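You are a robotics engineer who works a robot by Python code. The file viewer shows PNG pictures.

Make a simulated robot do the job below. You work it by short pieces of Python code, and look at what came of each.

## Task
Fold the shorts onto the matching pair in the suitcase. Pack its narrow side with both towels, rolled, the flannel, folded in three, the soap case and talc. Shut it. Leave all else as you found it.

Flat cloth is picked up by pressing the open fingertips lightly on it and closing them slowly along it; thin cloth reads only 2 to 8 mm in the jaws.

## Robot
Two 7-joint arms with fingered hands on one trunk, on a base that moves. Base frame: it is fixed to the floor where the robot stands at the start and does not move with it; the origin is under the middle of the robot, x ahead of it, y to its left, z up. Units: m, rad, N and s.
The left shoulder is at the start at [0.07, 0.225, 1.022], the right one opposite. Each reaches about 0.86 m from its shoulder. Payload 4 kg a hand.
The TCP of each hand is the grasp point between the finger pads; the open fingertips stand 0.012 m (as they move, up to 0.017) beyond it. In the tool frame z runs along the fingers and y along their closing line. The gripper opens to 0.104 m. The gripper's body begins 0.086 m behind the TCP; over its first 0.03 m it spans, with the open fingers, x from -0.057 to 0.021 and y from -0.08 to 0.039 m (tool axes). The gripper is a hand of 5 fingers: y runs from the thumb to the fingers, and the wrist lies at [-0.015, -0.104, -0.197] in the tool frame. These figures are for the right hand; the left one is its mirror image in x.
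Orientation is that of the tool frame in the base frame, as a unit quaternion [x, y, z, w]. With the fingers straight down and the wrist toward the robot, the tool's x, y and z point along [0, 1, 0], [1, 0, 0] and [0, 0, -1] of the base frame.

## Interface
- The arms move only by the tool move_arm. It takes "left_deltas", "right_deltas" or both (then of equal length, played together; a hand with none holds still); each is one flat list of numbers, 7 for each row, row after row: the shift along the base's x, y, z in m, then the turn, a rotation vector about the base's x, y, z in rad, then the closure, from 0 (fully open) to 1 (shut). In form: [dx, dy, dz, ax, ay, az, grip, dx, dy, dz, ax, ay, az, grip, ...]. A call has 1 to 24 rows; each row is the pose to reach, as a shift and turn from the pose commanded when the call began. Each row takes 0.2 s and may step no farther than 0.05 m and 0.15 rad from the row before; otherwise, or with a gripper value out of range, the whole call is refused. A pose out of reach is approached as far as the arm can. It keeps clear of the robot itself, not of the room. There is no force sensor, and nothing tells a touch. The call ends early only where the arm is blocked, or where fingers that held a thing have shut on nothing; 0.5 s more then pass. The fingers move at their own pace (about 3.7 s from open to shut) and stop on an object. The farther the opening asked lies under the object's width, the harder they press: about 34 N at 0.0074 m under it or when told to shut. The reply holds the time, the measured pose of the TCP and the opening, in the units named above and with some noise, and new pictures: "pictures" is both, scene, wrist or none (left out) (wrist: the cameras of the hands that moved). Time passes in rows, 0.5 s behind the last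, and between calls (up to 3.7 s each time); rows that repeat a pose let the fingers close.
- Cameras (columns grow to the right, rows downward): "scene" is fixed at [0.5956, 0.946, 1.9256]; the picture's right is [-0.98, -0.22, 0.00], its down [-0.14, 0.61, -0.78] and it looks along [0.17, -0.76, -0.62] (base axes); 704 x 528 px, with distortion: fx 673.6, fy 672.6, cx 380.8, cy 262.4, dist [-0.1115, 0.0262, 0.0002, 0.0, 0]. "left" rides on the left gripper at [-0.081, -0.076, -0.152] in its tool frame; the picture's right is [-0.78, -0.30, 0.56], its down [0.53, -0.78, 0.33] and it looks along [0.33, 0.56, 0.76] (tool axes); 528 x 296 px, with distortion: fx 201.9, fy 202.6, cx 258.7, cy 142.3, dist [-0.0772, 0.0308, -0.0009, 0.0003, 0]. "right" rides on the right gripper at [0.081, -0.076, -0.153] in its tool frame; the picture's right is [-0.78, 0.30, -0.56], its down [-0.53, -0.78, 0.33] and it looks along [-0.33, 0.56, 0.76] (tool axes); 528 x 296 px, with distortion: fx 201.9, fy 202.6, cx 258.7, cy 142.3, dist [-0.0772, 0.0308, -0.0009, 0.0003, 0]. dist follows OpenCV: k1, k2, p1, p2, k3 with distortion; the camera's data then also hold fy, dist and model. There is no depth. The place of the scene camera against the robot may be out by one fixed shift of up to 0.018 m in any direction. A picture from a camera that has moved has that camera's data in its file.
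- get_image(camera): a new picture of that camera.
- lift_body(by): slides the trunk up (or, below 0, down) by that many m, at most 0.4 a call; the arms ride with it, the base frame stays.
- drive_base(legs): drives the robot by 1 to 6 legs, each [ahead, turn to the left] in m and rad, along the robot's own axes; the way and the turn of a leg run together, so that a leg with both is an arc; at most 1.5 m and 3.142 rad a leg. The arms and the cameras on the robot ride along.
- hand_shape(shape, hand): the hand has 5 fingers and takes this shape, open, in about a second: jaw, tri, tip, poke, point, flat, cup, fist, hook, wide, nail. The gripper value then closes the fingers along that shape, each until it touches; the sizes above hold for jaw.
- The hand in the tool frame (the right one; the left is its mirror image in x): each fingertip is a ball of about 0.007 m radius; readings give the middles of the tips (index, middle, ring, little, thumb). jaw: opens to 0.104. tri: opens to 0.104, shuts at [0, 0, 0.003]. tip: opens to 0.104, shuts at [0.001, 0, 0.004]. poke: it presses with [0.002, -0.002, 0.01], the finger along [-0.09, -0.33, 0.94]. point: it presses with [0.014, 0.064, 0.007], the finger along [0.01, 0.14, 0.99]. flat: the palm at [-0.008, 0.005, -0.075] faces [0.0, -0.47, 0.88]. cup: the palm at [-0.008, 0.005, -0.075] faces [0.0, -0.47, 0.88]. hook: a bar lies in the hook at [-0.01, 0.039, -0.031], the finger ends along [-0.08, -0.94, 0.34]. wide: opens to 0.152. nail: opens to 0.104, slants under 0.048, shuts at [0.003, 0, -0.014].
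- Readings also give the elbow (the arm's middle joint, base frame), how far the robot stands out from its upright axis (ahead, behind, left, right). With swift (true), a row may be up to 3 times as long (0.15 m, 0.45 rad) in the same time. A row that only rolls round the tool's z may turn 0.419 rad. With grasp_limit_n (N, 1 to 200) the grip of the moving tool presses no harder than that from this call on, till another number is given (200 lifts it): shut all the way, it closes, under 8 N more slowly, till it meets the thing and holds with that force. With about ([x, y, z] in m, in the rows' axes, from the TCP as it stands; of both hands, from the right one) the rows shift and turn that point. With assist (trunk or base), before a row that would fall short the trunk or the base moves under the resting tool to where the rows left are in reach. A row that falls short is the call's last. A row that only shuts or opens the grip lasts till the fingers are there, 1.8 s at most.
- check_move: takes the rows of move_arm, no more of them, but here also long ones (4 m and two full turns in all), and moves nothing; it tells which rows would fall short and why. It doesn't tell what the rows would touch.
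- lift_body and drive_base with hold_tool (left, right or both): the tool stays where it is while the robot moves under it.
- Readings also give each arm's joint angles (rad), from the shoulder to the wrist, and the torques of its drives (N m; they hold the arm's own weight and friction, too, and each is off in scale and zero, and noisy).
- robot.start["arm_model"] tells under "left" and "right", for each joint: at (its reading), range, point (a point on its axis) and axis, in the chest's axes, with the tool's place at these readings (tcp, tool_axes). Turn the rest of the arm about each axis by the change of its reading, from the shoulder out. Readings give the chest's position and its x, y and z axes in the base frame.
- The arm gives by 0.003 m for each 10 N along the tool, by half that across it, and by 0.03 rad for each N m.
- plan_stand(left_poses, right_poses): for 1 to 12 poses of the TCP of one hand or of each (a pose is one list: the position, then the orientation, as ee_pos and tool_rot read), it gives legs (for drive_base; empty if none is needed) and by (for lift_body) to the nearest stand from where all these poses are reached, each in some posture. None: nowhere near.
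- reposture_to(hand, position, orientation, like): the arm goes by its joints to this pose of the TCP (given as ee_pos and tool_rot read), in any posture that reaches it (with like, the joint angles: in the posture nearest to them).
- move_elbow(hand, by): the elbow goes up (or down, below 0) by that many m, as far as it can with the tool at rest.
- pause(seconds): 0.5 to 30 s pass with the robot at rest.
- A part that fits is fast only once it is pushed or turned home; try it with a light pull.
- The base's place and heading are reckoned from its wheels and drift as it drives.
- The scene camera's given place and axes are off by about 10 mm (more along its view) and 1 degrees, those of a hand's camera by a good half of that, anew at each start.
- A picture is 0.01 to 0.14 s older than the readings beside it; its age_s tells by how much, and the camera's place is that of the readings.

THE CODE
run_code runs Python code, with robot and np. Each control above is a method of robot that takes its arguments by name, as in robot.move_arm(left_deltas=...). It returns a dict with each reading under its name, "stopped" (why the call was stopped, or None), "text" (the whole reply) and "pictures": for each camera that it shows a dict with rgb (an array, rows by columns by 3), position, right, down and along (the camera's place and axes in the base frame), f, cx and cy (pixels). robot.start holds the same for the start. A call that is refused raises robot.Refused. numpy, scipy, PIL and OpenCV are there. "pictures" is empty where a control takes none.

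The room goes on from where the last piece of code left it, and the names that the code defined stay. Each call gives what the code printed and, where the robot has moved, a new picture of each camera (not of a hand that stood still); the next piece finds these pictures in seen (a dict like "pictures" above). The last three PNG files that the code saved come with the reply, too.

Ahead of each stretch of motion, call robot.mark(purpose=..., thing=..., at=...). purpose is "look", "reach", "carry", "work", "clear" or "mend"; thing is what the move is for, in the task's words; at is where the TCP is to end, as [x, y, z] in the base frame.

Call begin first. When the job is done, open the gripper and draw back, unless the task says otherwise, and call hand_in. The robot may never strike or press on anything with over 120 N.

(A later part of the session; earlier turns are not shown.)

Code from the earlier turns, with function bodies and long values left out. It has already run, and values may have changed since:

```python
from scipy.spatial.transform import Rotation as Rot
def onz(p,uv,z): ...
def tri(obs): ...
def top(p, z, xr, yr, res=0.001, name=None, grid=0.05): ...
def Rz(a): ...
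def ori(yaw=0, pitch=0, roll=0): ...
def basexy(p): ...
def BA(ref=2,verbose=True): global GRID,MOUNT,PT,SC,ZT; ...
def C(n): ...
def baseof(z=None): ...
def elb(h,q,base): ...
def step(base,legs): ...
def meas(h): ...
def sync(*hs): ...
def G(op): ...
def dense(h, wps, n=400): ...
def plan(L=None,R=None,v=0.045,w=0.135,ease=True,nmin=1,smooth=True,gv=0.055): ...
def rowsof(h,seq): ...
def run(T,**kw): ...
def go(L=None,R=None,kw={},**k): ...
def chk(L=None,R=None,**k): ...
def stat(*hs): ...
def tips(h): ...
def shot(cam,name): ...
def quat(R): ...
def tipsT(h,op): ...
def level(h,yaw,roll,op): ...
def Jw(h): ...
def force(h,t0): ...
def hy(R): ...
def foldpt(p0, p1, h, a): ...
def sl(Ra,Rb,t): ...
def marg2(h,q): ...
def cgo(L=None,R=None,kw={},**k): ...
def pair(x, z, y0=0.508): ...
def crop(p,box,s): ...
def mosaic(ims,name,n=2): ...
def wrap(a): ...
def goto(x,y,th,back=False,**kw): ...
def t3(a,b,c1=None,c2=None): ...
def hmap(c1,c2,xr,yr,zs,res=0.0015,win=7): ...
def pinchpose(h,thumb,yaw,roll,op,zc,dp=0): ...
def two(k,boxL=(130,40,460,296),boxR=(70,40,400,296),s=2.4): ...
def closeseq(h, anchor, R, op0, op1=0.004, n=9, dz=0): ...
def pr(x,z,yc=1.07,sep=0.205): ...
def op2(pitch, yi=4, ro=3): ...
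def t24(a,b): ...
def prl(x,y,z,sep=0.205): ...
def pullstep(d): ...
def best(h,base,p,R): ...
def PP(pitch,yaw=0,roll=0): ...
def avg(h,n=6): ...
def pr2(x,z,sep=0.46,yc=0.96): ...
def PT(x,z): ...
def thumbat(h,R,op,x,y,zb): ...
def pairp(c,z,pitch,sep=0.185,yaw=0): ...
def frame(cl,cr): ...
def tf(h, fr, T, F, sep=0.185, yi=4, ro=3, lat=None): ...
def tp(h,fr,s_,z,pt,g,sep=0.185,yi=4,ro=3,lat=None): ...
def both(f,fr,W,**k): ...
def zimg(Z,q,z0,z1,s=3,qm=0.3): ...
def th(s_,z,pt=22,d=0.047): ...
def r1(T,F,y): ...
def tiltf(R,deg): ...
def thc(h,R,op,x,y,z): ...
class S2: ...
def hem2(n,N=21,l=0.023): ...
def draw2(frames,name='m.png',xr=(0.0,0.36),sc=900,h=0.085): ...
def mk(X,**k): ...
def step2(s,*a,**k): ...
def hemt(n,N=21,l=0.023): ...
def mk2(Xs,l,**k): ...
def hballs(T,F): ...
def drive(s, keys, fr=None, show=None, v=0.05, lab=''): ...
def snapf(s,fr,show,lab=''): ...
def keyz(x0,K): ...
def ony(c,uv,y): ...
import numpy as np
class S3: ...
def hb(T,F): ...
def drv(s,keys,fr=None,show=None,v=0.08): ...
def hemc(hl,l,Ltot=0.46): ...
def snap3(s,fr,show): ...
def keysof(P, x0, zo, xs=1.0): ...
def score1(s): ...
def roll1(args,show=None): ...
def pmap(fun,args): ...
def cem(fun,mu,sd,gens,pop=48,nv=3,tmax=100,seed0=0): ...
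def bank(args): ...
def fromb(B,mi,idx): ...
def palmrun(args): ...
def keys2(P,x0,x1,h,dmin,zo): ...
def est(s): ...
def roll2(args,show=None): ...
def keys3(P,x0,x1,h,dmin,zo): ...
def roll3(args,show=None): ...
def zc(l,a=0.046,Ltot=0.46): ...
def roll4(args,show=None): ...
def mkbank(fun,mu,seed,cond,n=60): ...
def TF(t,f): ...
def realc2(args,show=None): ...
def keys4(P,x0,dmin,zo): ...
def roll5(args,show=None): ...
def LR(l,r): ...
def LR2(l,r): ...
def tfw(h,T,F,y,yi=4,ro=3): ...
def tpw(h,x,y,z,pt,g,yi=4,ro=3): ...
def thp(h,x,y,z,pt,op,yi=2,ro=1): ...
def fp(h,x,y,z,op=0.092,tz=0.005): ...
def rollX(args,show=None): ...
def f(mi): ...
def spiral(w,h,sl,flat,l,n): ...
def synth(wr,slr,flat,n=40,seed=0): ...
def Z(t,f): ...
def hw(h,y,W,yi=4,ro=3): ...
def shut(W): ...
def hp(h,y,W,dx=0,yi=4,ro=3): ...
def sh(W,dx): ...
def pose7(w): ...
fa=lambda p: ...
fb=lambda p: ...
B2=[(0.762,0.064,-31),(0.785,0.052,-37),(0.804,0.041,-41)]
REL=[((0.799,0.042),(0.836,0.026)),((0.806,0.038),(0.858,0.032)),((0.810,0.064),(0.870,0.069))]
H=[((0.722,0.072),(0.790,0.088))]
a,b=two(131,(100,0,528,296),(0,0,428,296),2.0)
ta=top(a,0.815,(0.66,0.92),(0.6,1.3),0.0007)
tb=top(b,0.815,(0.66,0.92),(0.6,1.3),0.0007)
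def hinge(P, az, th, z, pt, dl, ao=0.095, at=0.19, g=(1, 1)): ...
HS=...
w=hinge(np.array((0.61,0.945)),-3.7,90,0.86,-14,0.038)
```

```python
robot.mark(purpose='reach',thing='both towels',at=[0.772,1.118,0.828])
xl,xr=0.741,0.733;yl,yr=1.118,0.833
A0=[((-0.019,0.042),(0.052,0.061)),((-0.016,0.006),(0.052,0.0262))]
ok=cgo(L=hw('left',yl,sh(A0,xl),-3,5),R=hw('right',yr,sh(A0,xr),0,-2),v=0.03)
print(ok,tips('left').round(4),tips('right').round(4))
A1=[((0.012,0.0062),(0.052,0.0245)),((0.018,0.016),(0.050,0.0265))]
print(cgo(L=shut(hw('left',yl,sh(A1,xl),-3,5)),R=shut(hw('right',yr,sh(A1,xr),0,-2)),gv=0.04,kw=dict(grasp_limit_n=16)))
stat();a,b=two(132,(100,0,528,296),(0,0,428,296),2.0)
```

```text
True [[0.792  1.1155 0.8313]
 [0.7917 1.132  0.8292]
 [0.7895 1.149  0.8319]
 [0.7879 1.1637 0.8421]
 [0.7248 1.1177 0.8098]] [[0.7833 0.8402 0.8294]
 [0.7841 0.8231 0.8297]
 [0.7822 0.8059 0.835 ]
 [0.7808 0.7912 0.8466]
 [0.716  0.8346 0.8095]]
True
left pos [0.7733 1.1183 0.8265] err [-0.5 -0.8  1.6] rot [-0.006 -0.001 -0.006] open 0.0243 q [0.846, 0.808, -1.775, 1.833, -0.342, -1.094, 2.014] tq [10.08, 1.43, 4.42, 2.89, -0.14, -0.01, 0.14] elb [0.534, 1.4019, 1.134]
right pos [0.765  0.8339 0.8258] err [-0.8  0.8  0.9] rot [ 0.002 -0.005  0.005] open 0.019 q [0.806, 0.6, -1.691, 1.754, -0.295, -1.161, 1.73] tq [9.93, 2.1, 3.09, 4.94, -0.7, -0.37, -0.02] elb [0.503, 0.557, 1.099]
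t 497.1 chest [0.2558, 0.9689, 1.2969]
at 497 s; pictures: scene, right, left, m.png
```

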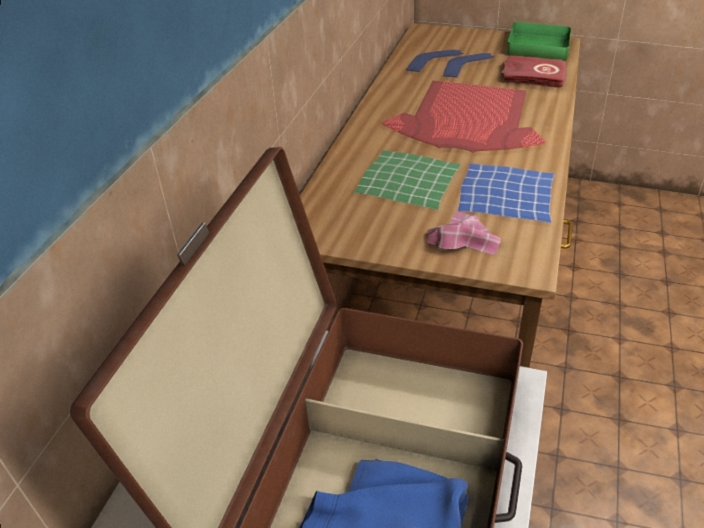

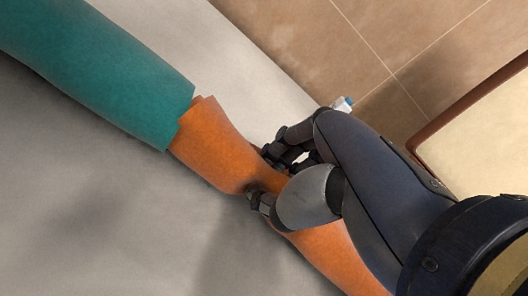

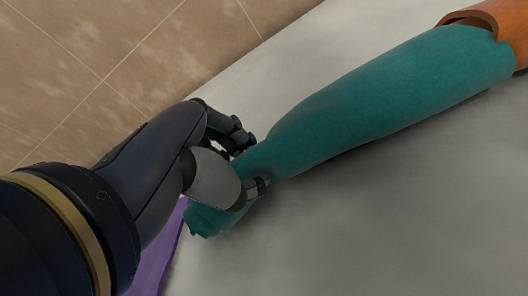

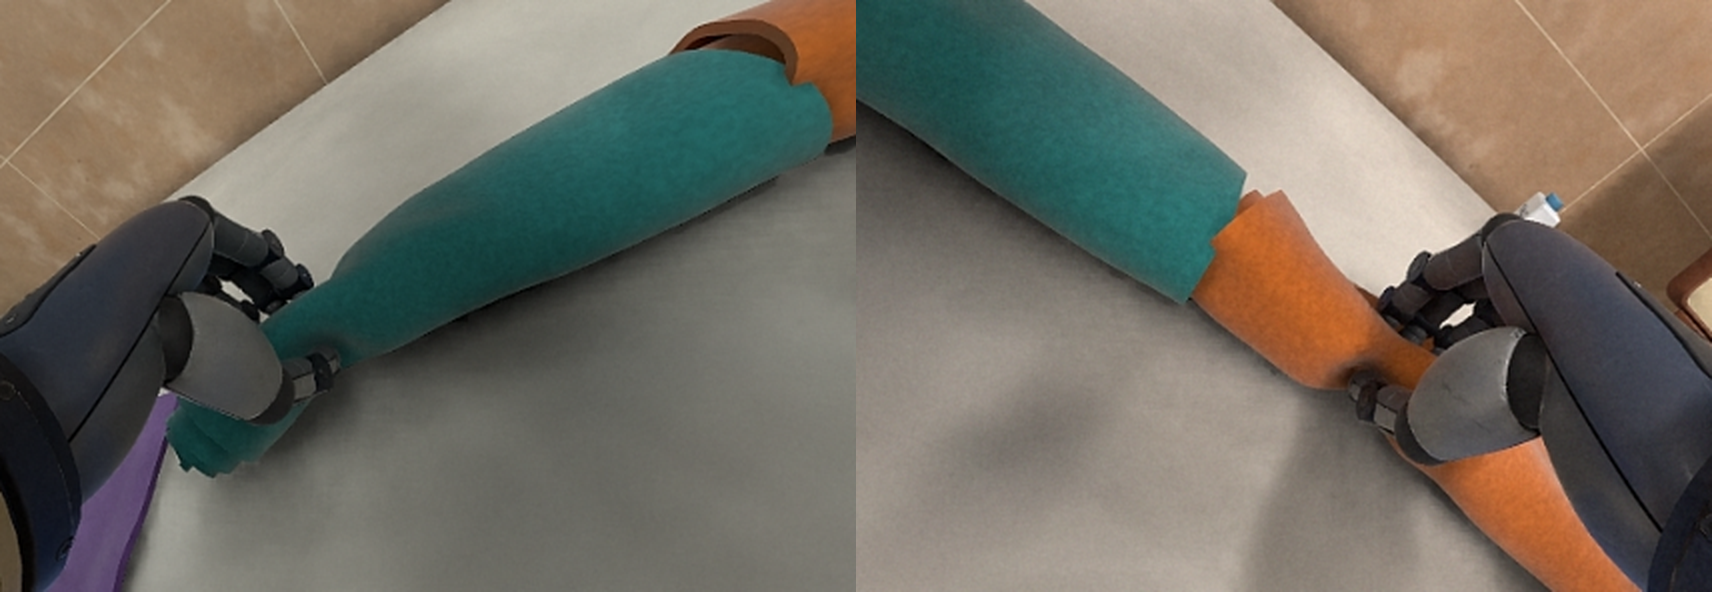

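```python
robot.mark(purpose='carry',thing='both towels',at=[0.802,0.969,0.97])
HS=[hinge(np.array(P),az,th,z,pt,dl) for P,az,th,z,pt,dl in[((0.803,0.928),-1.5,0,0.868,0,0.036),((0.79,0.929),-1.5,8,0.905,-11,0.036),((0.745,0.932),-2,30,0.925,-14,0.036)]]
print(cgo(L=[w[0] for w in HS],R=[w[1] for w in HS],v=0.022,w=0.1))
stat();a,b=two(133,(100,0,528,296),(0,0,428,296),2.0)
```

```text
True
left pos [0.8152 1.1114 0.9256] err [ 0.  -0.8  0.6] rot [ 0.     0.005 -0.003] open 0.0165 q [1.422, 0.77, -1.845, 1.606, 1.339, -0.805, 0.475] tq [18.73, -0.21, 8.14, 1.73, 0.07, 0.5, 0.16] elb [0.601, 1.388, 1.255]
right pos [0.7571 0.8317 0.9241] err [-0.7  0.5 -0.9] rot [ 0.    -0.001 -0.006] open 0.0141 q [1.229, 0.653, -1.614, 1.777, 0.967, -1.084, 0.689] tq [14.49, 0.15, 4.99, 3.03, -0.3, 0.3, -0.06] elb [0.557, 0.539, 1.205]
t 499.9 chest [0.2568, 0.9689, 1.2976]
at 500 s; pictures: scene, right, left, m.png
```

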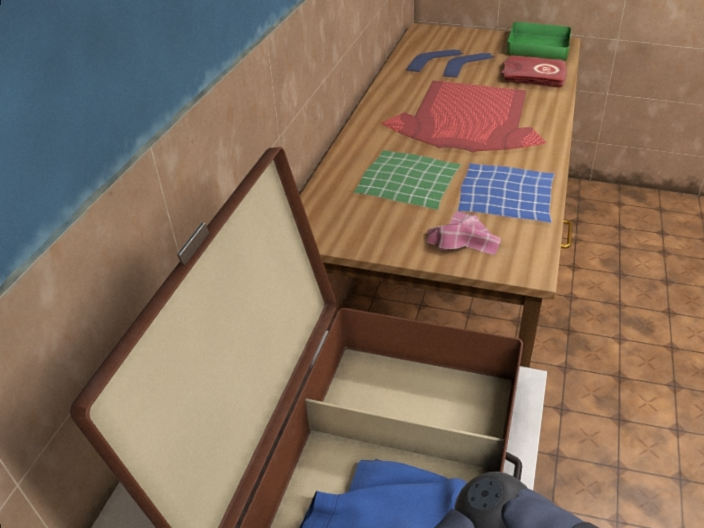

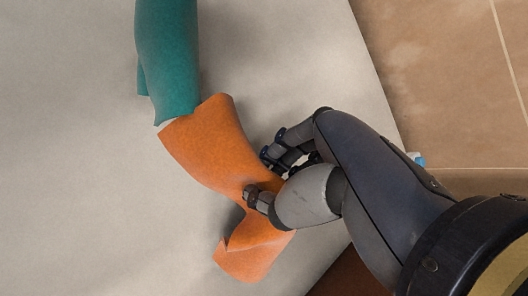

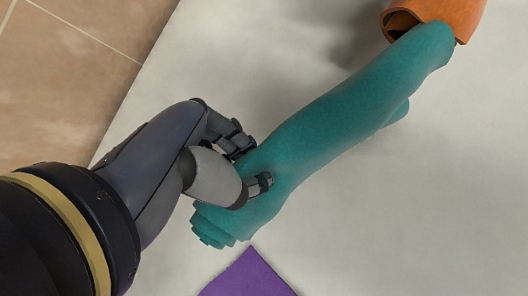

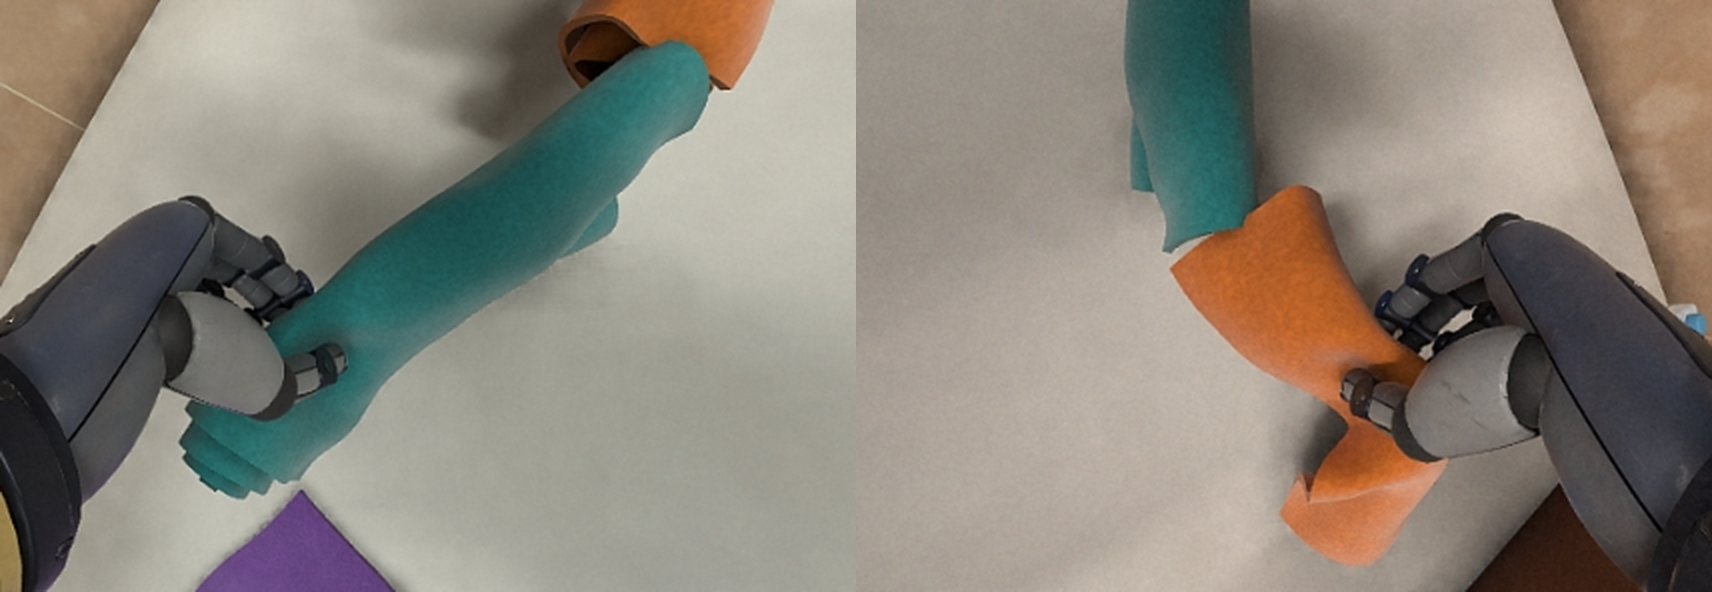

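```python
mosaic([crop(a,(300,0,500,170),4.5),crop(b,(110,60,330,296),3.8)],'z8.png')
print(tri([(a,(408,108)),(b,(139,94))]), tri([(a,(447,66)),(b,(155,125))]), tri([(a,(463,44)),(b,(158,134))]), tri([(a,(432,22)),(b,(195,112))]))
print(onz(b,[(245,280),(213,258),(228,238)],0.805))
```

```text
(array([0.718 , 0.9703, 0.8432]), array([0.0015, 0.0015])) (array([0.7101, 0.9282, 0.8715]), array([0.001, 0.001])) (array([0.7082, 0.9163, 0.8884]), array([0.0009, 0.0009])) (array([0.7408, 0.9172, 0.9104]), array([0.0006, 0.0006]))
[[0.7108 0.6852 0.805 ]
 [0.6917 0.7457 0.805 ]
 [0.7227 0.754  0.805 ]]
at 500 s; pictures: z8.png
```

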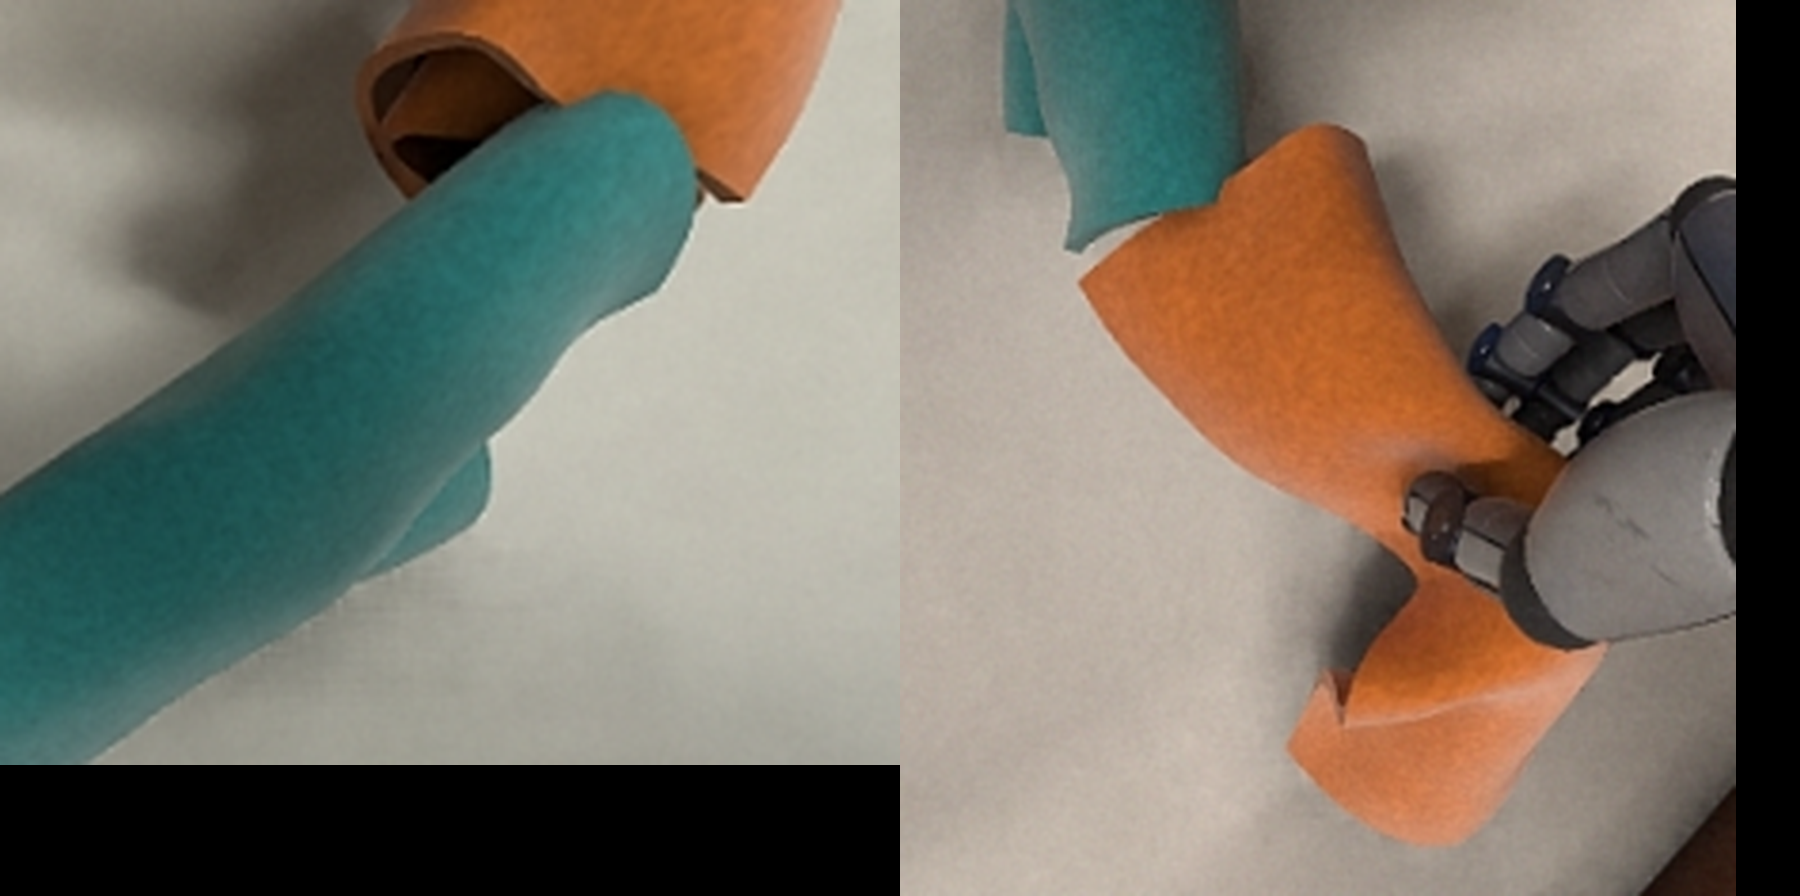

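```python
robot.mark(purpose='mend',thing='both towels',at=[0.80,0.972,0.86])
HS=[hinge(np.array(P),az,th,z,pt,dl) for P,az,th,z,pt,dl in[((0.745,0.935),-3,60,0.918,-14,0.036),((0.735,0.938),-3.7,90,0.912,-14,0.036)]]
print(cgo(L=[w[0] for w in HS],R=[w[1] for w in HS],v=0.025,w=0.11))
stat();a,b=two(134,(0,0,528,296),(0,0,528,296),1.7)
```

```text
NOT RUN 11 left hand would fall short: row 9, 10, 11 (row 9: the arm is stretched; short by 0.007 m and 0.035 rad; no clear posture reaches the last pose from here; it does with the base 0.1 m ahead and 0.0 to the left; it does with the tool turned by [-0.035, -0.506, -0.122] rad about the base axes; with assist the robot looks for a place from which the rows are in reach)
left fingertips at the last pose, as now bent (base frame): [[0.92, 0.946, 0.905], [0.936, 0.947, 0.905], [0.953, 0.948, 0.906], [0.969, 0.944, 0.917], [0.921, 0.973, 0.914]]
right fingertips at the last pose, as now bent (base frame):
False
left pos [0.8152 1.1114 0.9256] err [ 0.  -0.8  0.6] rot [ 0.     0.005 -0.003] open 0.0165 q [1.422, 0.77, -1.845, 1.606, 1.339, -0.805, 0.475] tq [18.73, -0.21, 8.14, 1.73, 0.07, 0.5, 0.16] elb [0.601, 1.388, 1.255]
right pos [0.7571 0.8317 0.9241] err [-0.7  0.5 -0.9] rot [ 0.    -0.001 -0.006] open 0.0141 q [1.229, 0.653, -1.614, 1.777, 0.967, -1.084, 0.689] tq [14.49, 0.15, 4.99, 3.03, -0.3, 0.3, -0.06] elb [0.557, 0.539, 1.205]
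t 499.9 chest [0.2568, 0.9689, 1.2976]
at 500 s; pictures: scene, m.png
```

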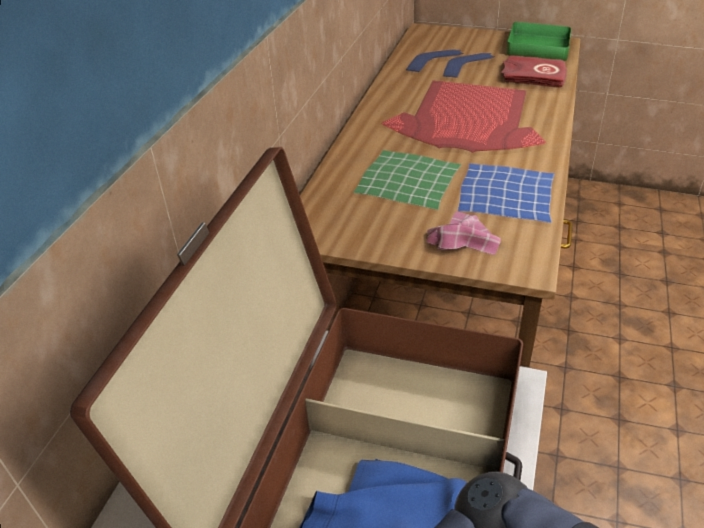

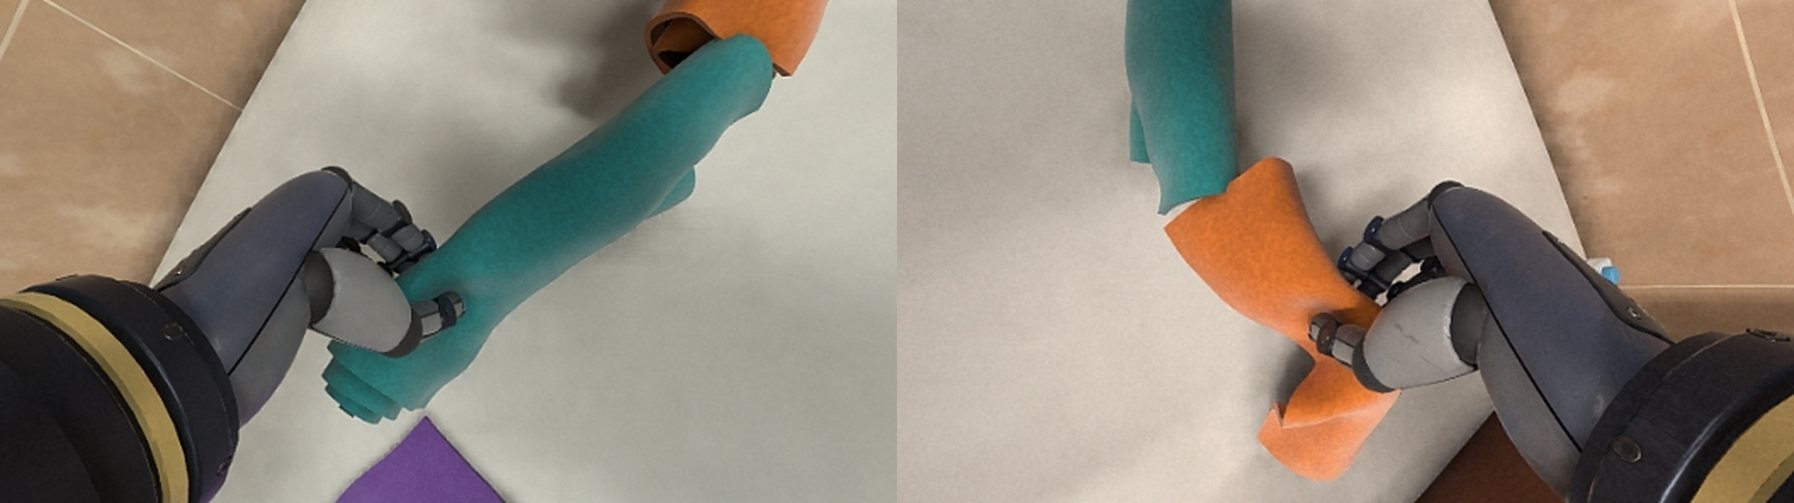

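```python
def hinge2(P,az,th,z,pt,dl,rl,rr,ao=0.095,at=0.19,g=(1,1),dz=0):
    out=[]
    for h,s,a_,ro,gg,zz in(('left',1,at,rl,g[0],z+dz),('right',-1,ao,rr,g[1],z)):
        yaw=az-s*th;Q=Rz(np.radians(yaw));p=np.r_[P,zz]+Q@np.array([-dl,s*a_,0])
        out.append((p,Q@Rot.from_euler('y',-pt,degrees=True).as_matrix()@ori(0,0,-s*ro),gg))
    return out
HS=[hinge2(np.array(P),az,th,z,-13,0.036,rl,rr,ao) for P,az,th,z,rl,rr,ao in[((0.71,0.935),-3,58,0.928,10,-15,0.093),((0.668,0.94),-3.7,90,0.928,12,-20,0.09)]]
print(cgo(L=[w[0] for w in HS],R=[w[1] for w in HS],v=0.025,w=0.11))
stat();a,b=two(135,(0,0,528,296),(0,0,528,296),1.7)
```

```text
True
left pos [0.8593 0.9627 0.9275] err [-0.6 -1.  -0.5] rot [ 0.004 -0.003  0.001] open 0.0134 q [1.304, 0.073, -1.578, 0.597, 1.909, -1.292, -1.059] tq [24.14, -1.02, 4.65, 1.88, 0.8, 0.16, 0.11] elb [0.659, 1.172, 1.211]
right pos [0.755  0.8983 0.9271] err [-0.5  0.  -0.9] rot [0.004 0.002 0.002] open 0.0138 q [1.34, 0.543, -1.791, 1.791, 1.082, -0.798, -0.305] tq [14.69, -0.69, 5.1, 2.66, -0.13, 0.92, -0.1] elb [0.585, 0.568, 1.227]
t 503.0 chest [0.2566, 0.9686, 1.2982]
at 503 s; pictures: scene, right, left, m.png
```

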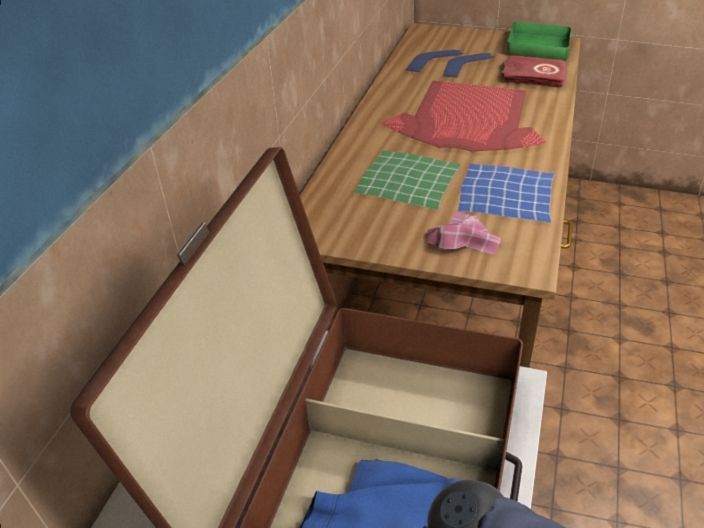

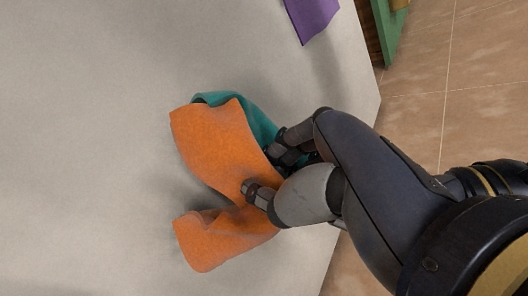

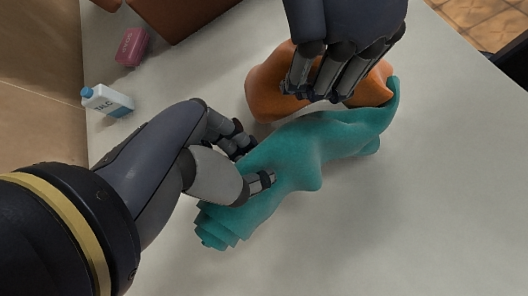

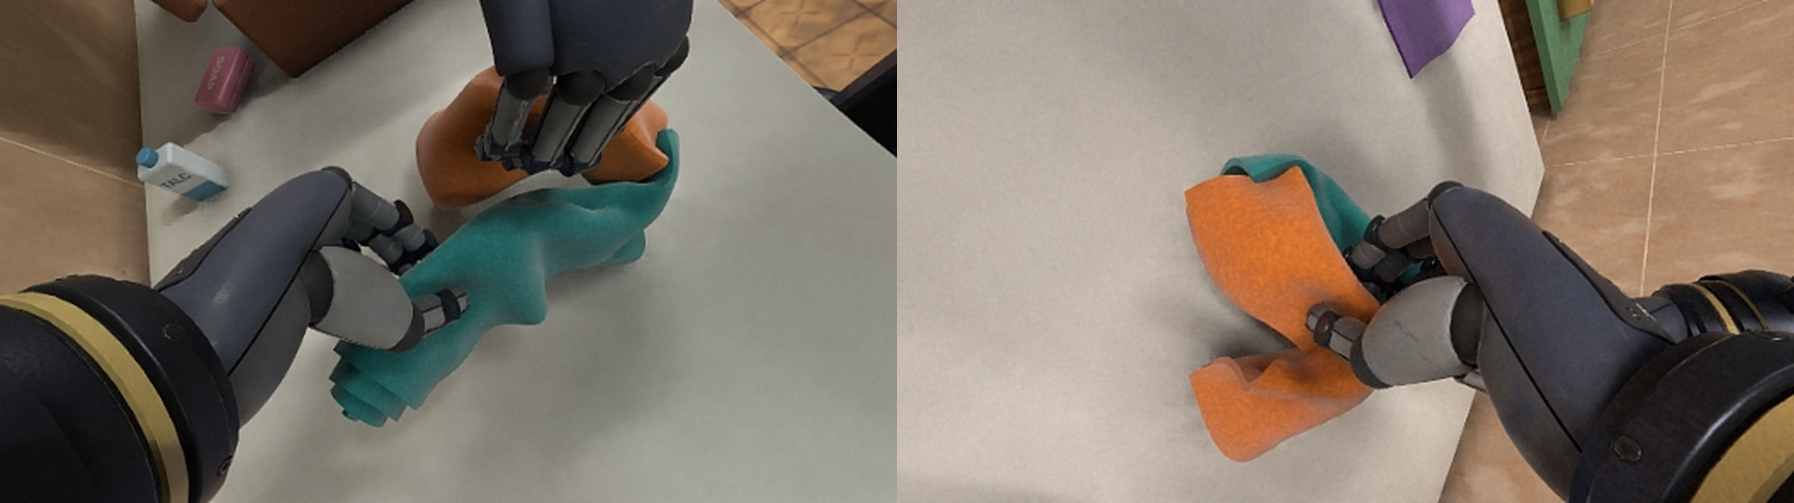

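```python
print('orange end',onz(b,[(172,221),(202,271)],0.82),onz(b,[(172,221),(202,271)],0.84))
print('teal core end',onz(a,[(379,150),(376,132)],0.815))
print('link',tri([(a,(392,77)),(b,(193,100))]))
print('teal free end',onz(a,[(210,245)],0.89))
mosaic([crop(a,(180,20,420,260),3.6),crop(b,(150,60,330,290),3.7)],'z9.png')
```

```text
orange end [[0.7542 0.8251 0.82  ]
 [0.8328 0.7818 0.82  ]] [[0.7433 0.828  0.84  ]
 [0.8153 0.7882 0.84  ]]
teal core end [[0.72   0.9952 0.815 ]
 [0.7086 0.9723 0.815 ]]
link (array([0.6759, 0.9357, 0.8755]), array([0.0008, 0.0008]))
teal free end [0.9583 1.0028 0.89  ]
at 503 s; pictures: z9.png
```

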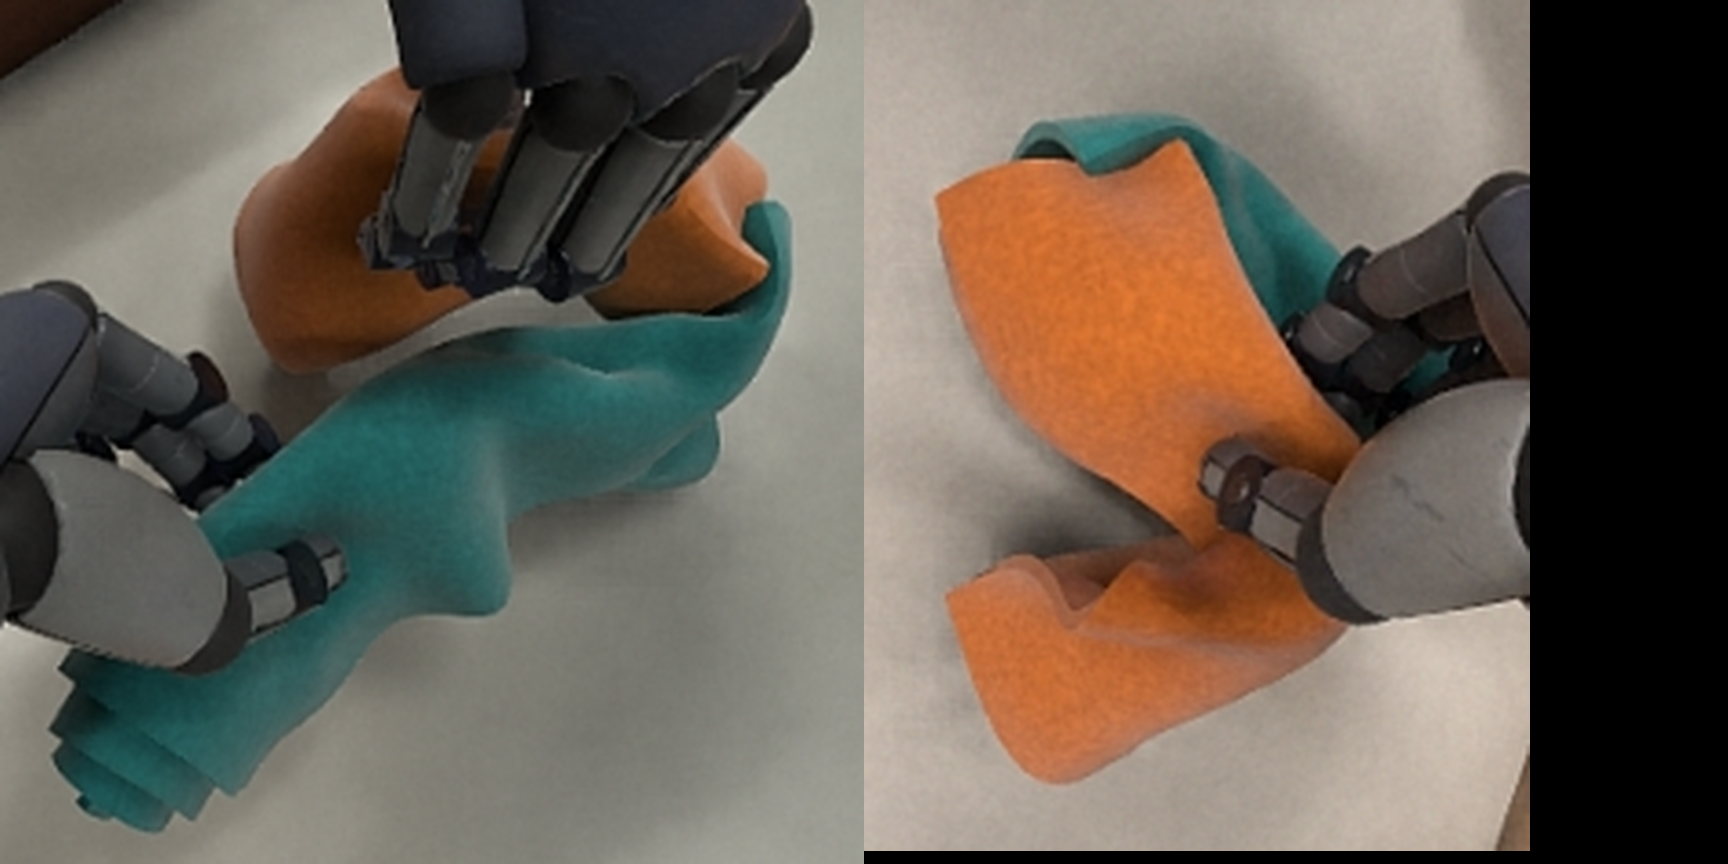

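```python
HS=[hinge2(np.array(P),-3.7,90,z,pt,0.038,rl,rr,ao,at) for P,z,pt,rl,rr,ao,at in[((0.673,0.962),0.89,-13,6,-12,0.09,0.196),((0.675,0.975),0.853,-13,2,-3,0.09,0.198)]]
print(cgo(L=[w[0] for w in HS],R=[w[1] for w in HS],v=0.02,w=0.1))
stat();a,b=two(136,(0,0,528,296),(0,0,528,296),1.7)
```

```text
True
left pos [0.8747 0.9998 0.8535] err [-0.3 -0.3  0.5] rot [ 0.005  0.005 -0.001] open 0.0134 q [1.204, 0.152, -1.625, 0.639, 1.862, -1.072, -1.213] tq [22.26, -1.02, 5.02, 1.95, 0.67, 0.3, 0.15] elb [0.649, 1.199, 1.179]
right pos [0.7617 0.9317 0.8533] err [-0.7  0.4  0.3] rot [-0.002 -0.001 -0.002] open 0.0136 q [1.222, 0.325, -1.773, 1.36, 1.484, -0.819, -0.574] tq [15.28, -0.94, 4.51, 3.18, 0.18, 0.53, -0.02] elb [0.604, 0.634, 1.185]
t 505.3 chest [0.2565, 0.9688, 1.298]
at 506 s; pictures: scene, right, left, m.png
```

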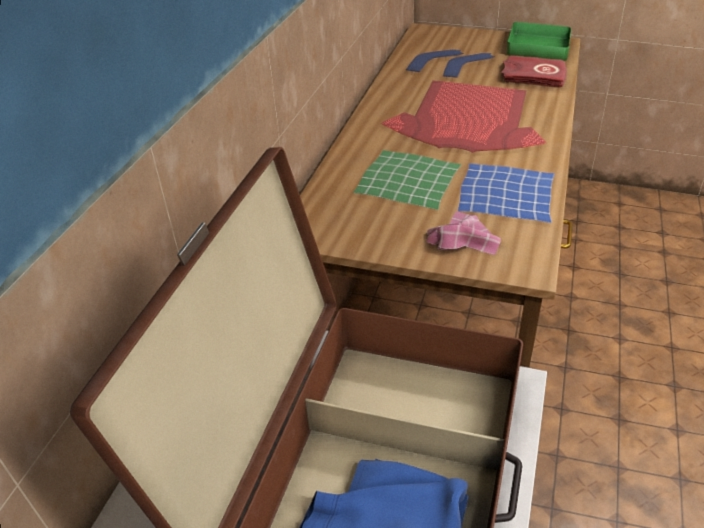

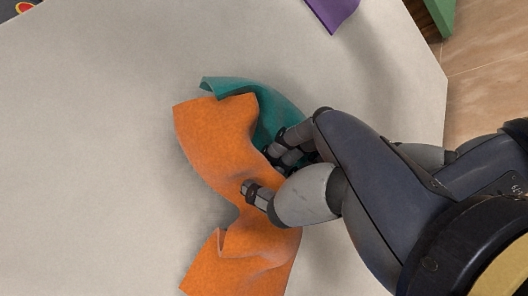

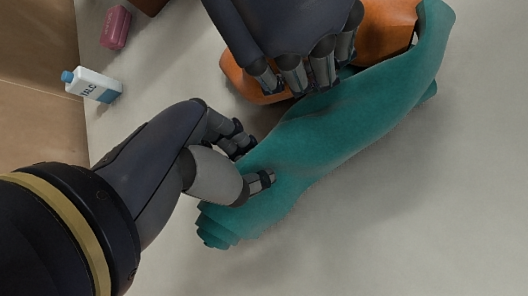

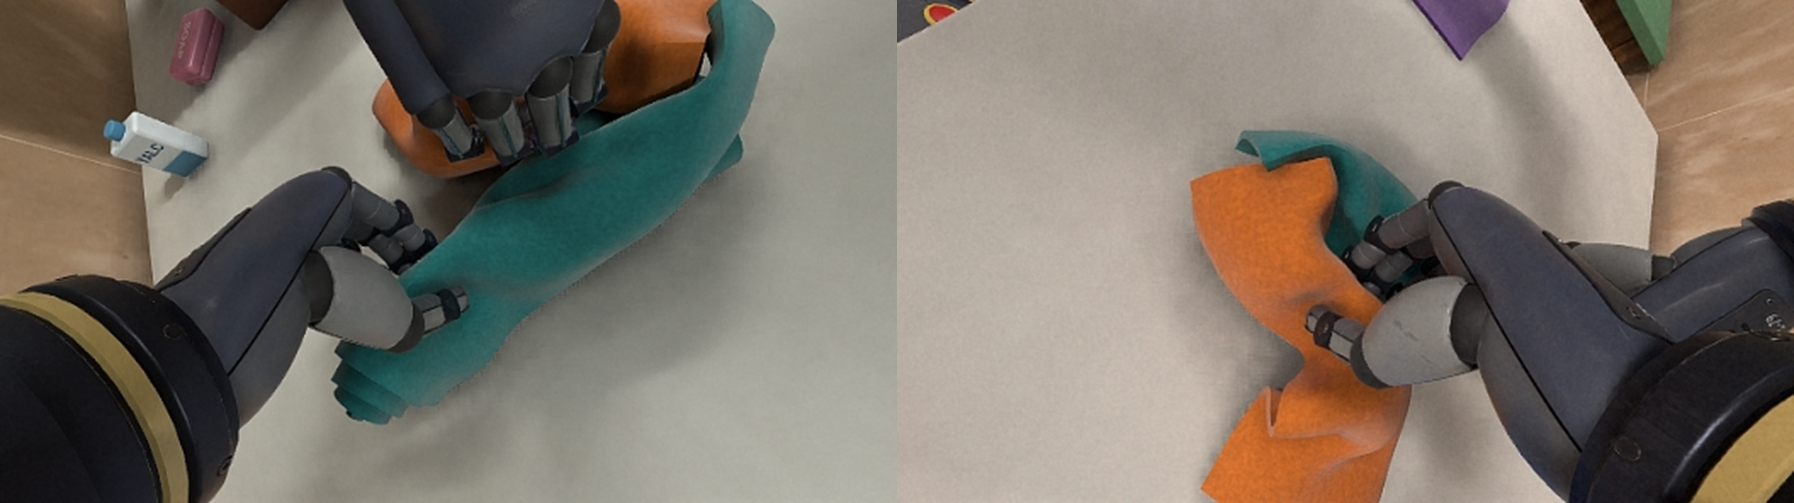

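```python
def pose(h,p,yaw,pt=0,ro=0,g=1):
    s=1 if h=='left' else -1
    return (np.array(p,float),Rz(np.radians(yaw))@Rot.from_euler('y',-pt,degrees=True).as_matrix()@ori(0,0,-s*ro),g)
robot.mark(purpose='clear',thing='both towels',at=[0.74,1.01,0.95])
Lw=[pose('left',(0.875,0.999,0.853),-93.7,-8,2,G(0.055)),pose('left',(0.872,1.005,0.915),-93.7,-4,2,G(0.066)),pose('left',(0.80,1.05,0.945),-93.7,0,2,G(0.085)),pose('left',(0.735,1.01,0.95),-93.7,0,2,G(0.10))]
Rw=[pose('right',(0.762,0.932,0.853),86.3,-8,-3,G(0.055)),pose('right',(0.763,0.925,0.915),84,-4,-2,G(0.066)),pose('right',(0.79,0.85,0.935),55,0,0,G(0.085)),pose('right',(0.815,0.81,0.925),30,0,2,G(0.095))]
print(cgo(L=Lw,R=Rw,v=0.035,w=0.13))
stat();a,b=two(137,(0,0,528,296),(0,0,528,296),1.7)
ta=top(a,0.825,(0.6,1.05),(0.68,1.15),0.0007);tb=top(b,0.825,(0.6,1.05),(0.68,1.15),0.0007)
mosaic([ta,tb],'m2.png')
```

```text
True
left pos [0.7343 1.0097 0.9503] err [-0.7 -0.3  0.3] rot [ 0.001  0.001 -0.003] open 0.0979 q [1.265, 0.703, -1.616, 1.689, 1.772, -0.86, -0.757] tq [16.46, -0.58, 8.58, 1.97, 0.8, 0.53, 0.14] elb [0.605, 1.37, 1.217]
right pos [0.8147 0.8108 0.9254] err [-0.3  0.8  0.4] rot [ 0.004 -0.002 -0.003] open 0.0957 q [1.203, 0.747, -1.607, 1.677, 0.951, -0.721, 0.574] tq [14.08, 1.39, 4.99, 3.36, -0.37, 0.84, -0.08] elb [0.536, 0.515, 1.205]
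t 510.3 chest [0.2564, 0.9691, 1.2976]
at 510 s; pictures: scene, right, left, m.png, m2.png
```

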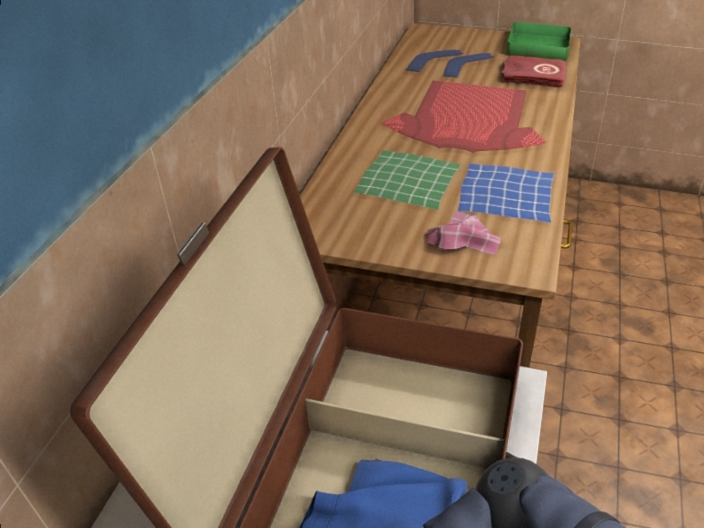

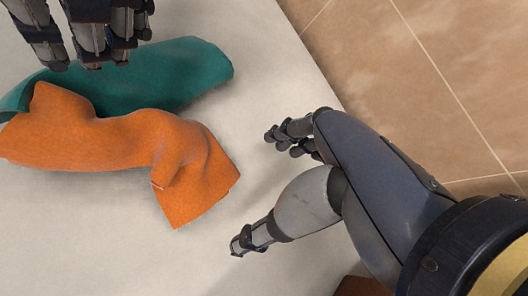

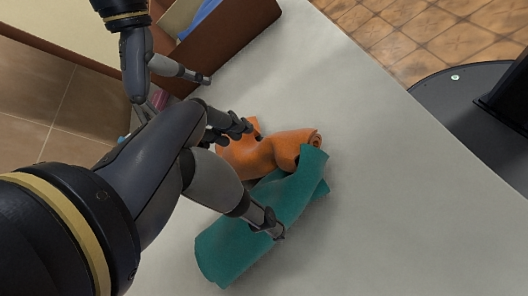

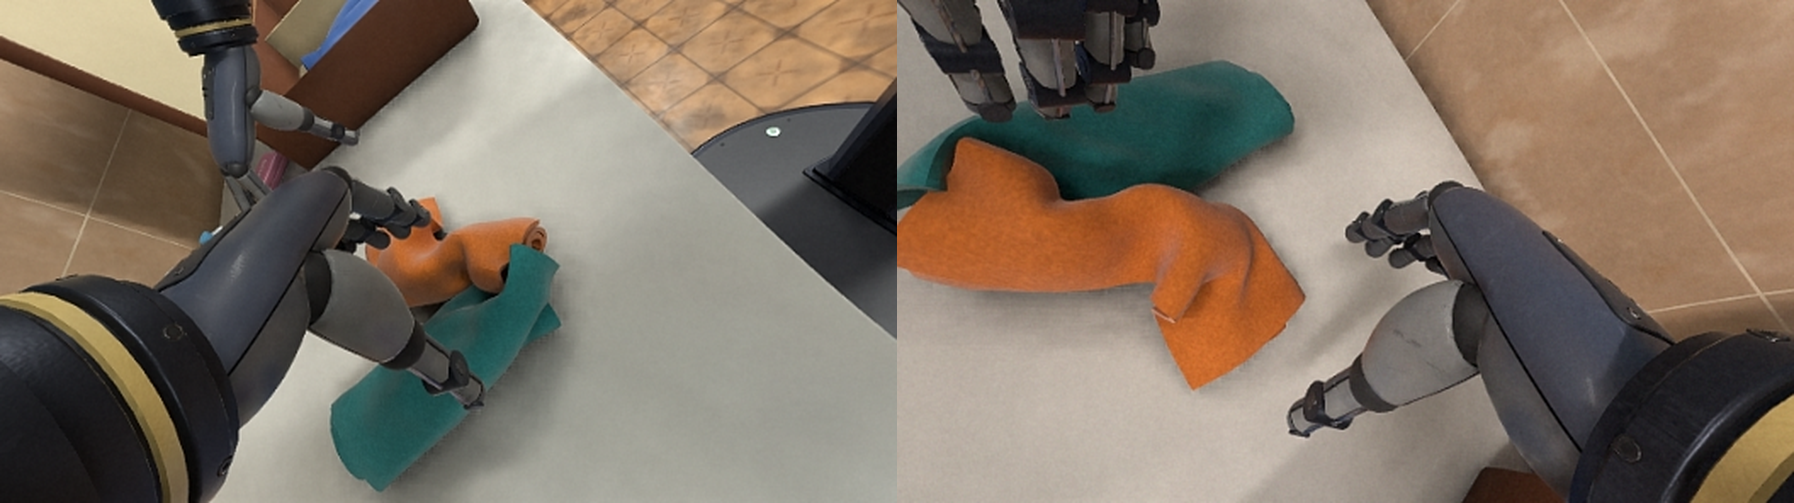

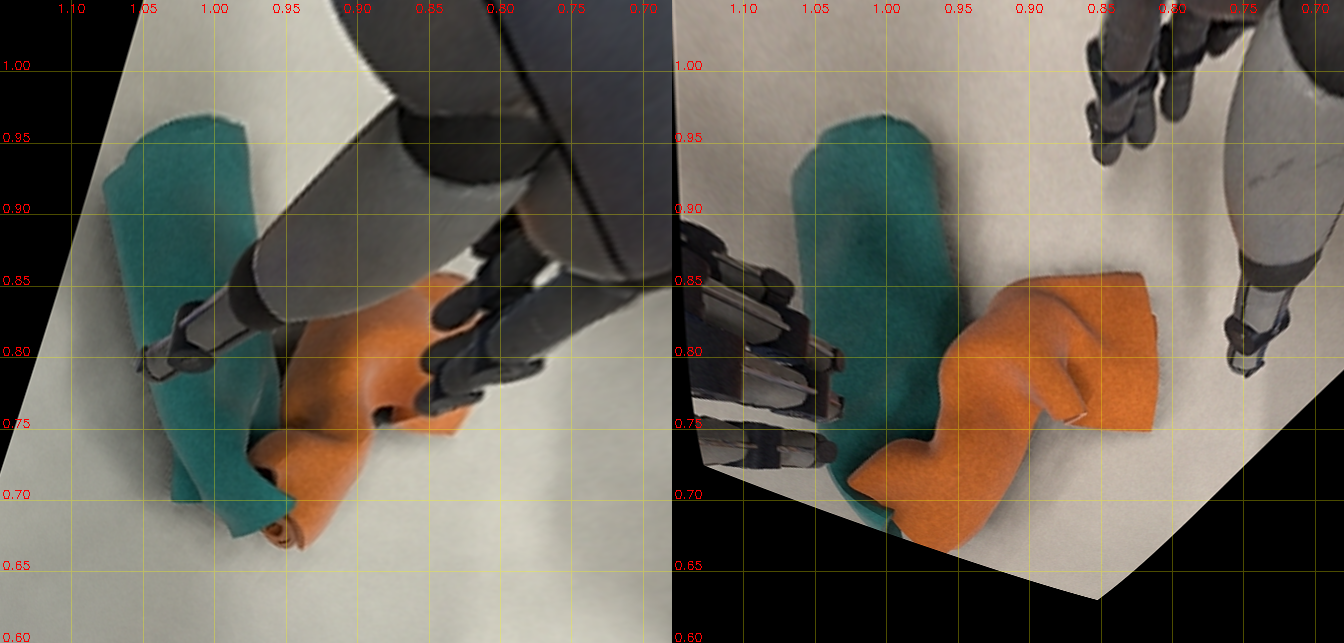

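```python
mosaic([crop(b,(0,30,260,250),4.2),crop(a,(190,100,350,296),4.7)],'z10.png')
print(tri([(a,(257,117)),(b,(175,229))]))
print(tri([(a,(327,150)),(b,(0,112))]))
```

```text
(array([0.7531, 0.8112, 0.7944]), array([0.0009, 0.0009]))
(array([0.6752, 0.9871, 0.8446]), array([0.0049, 0.0049]))
at 510 s; pictures: none, as the robot has not moved
```

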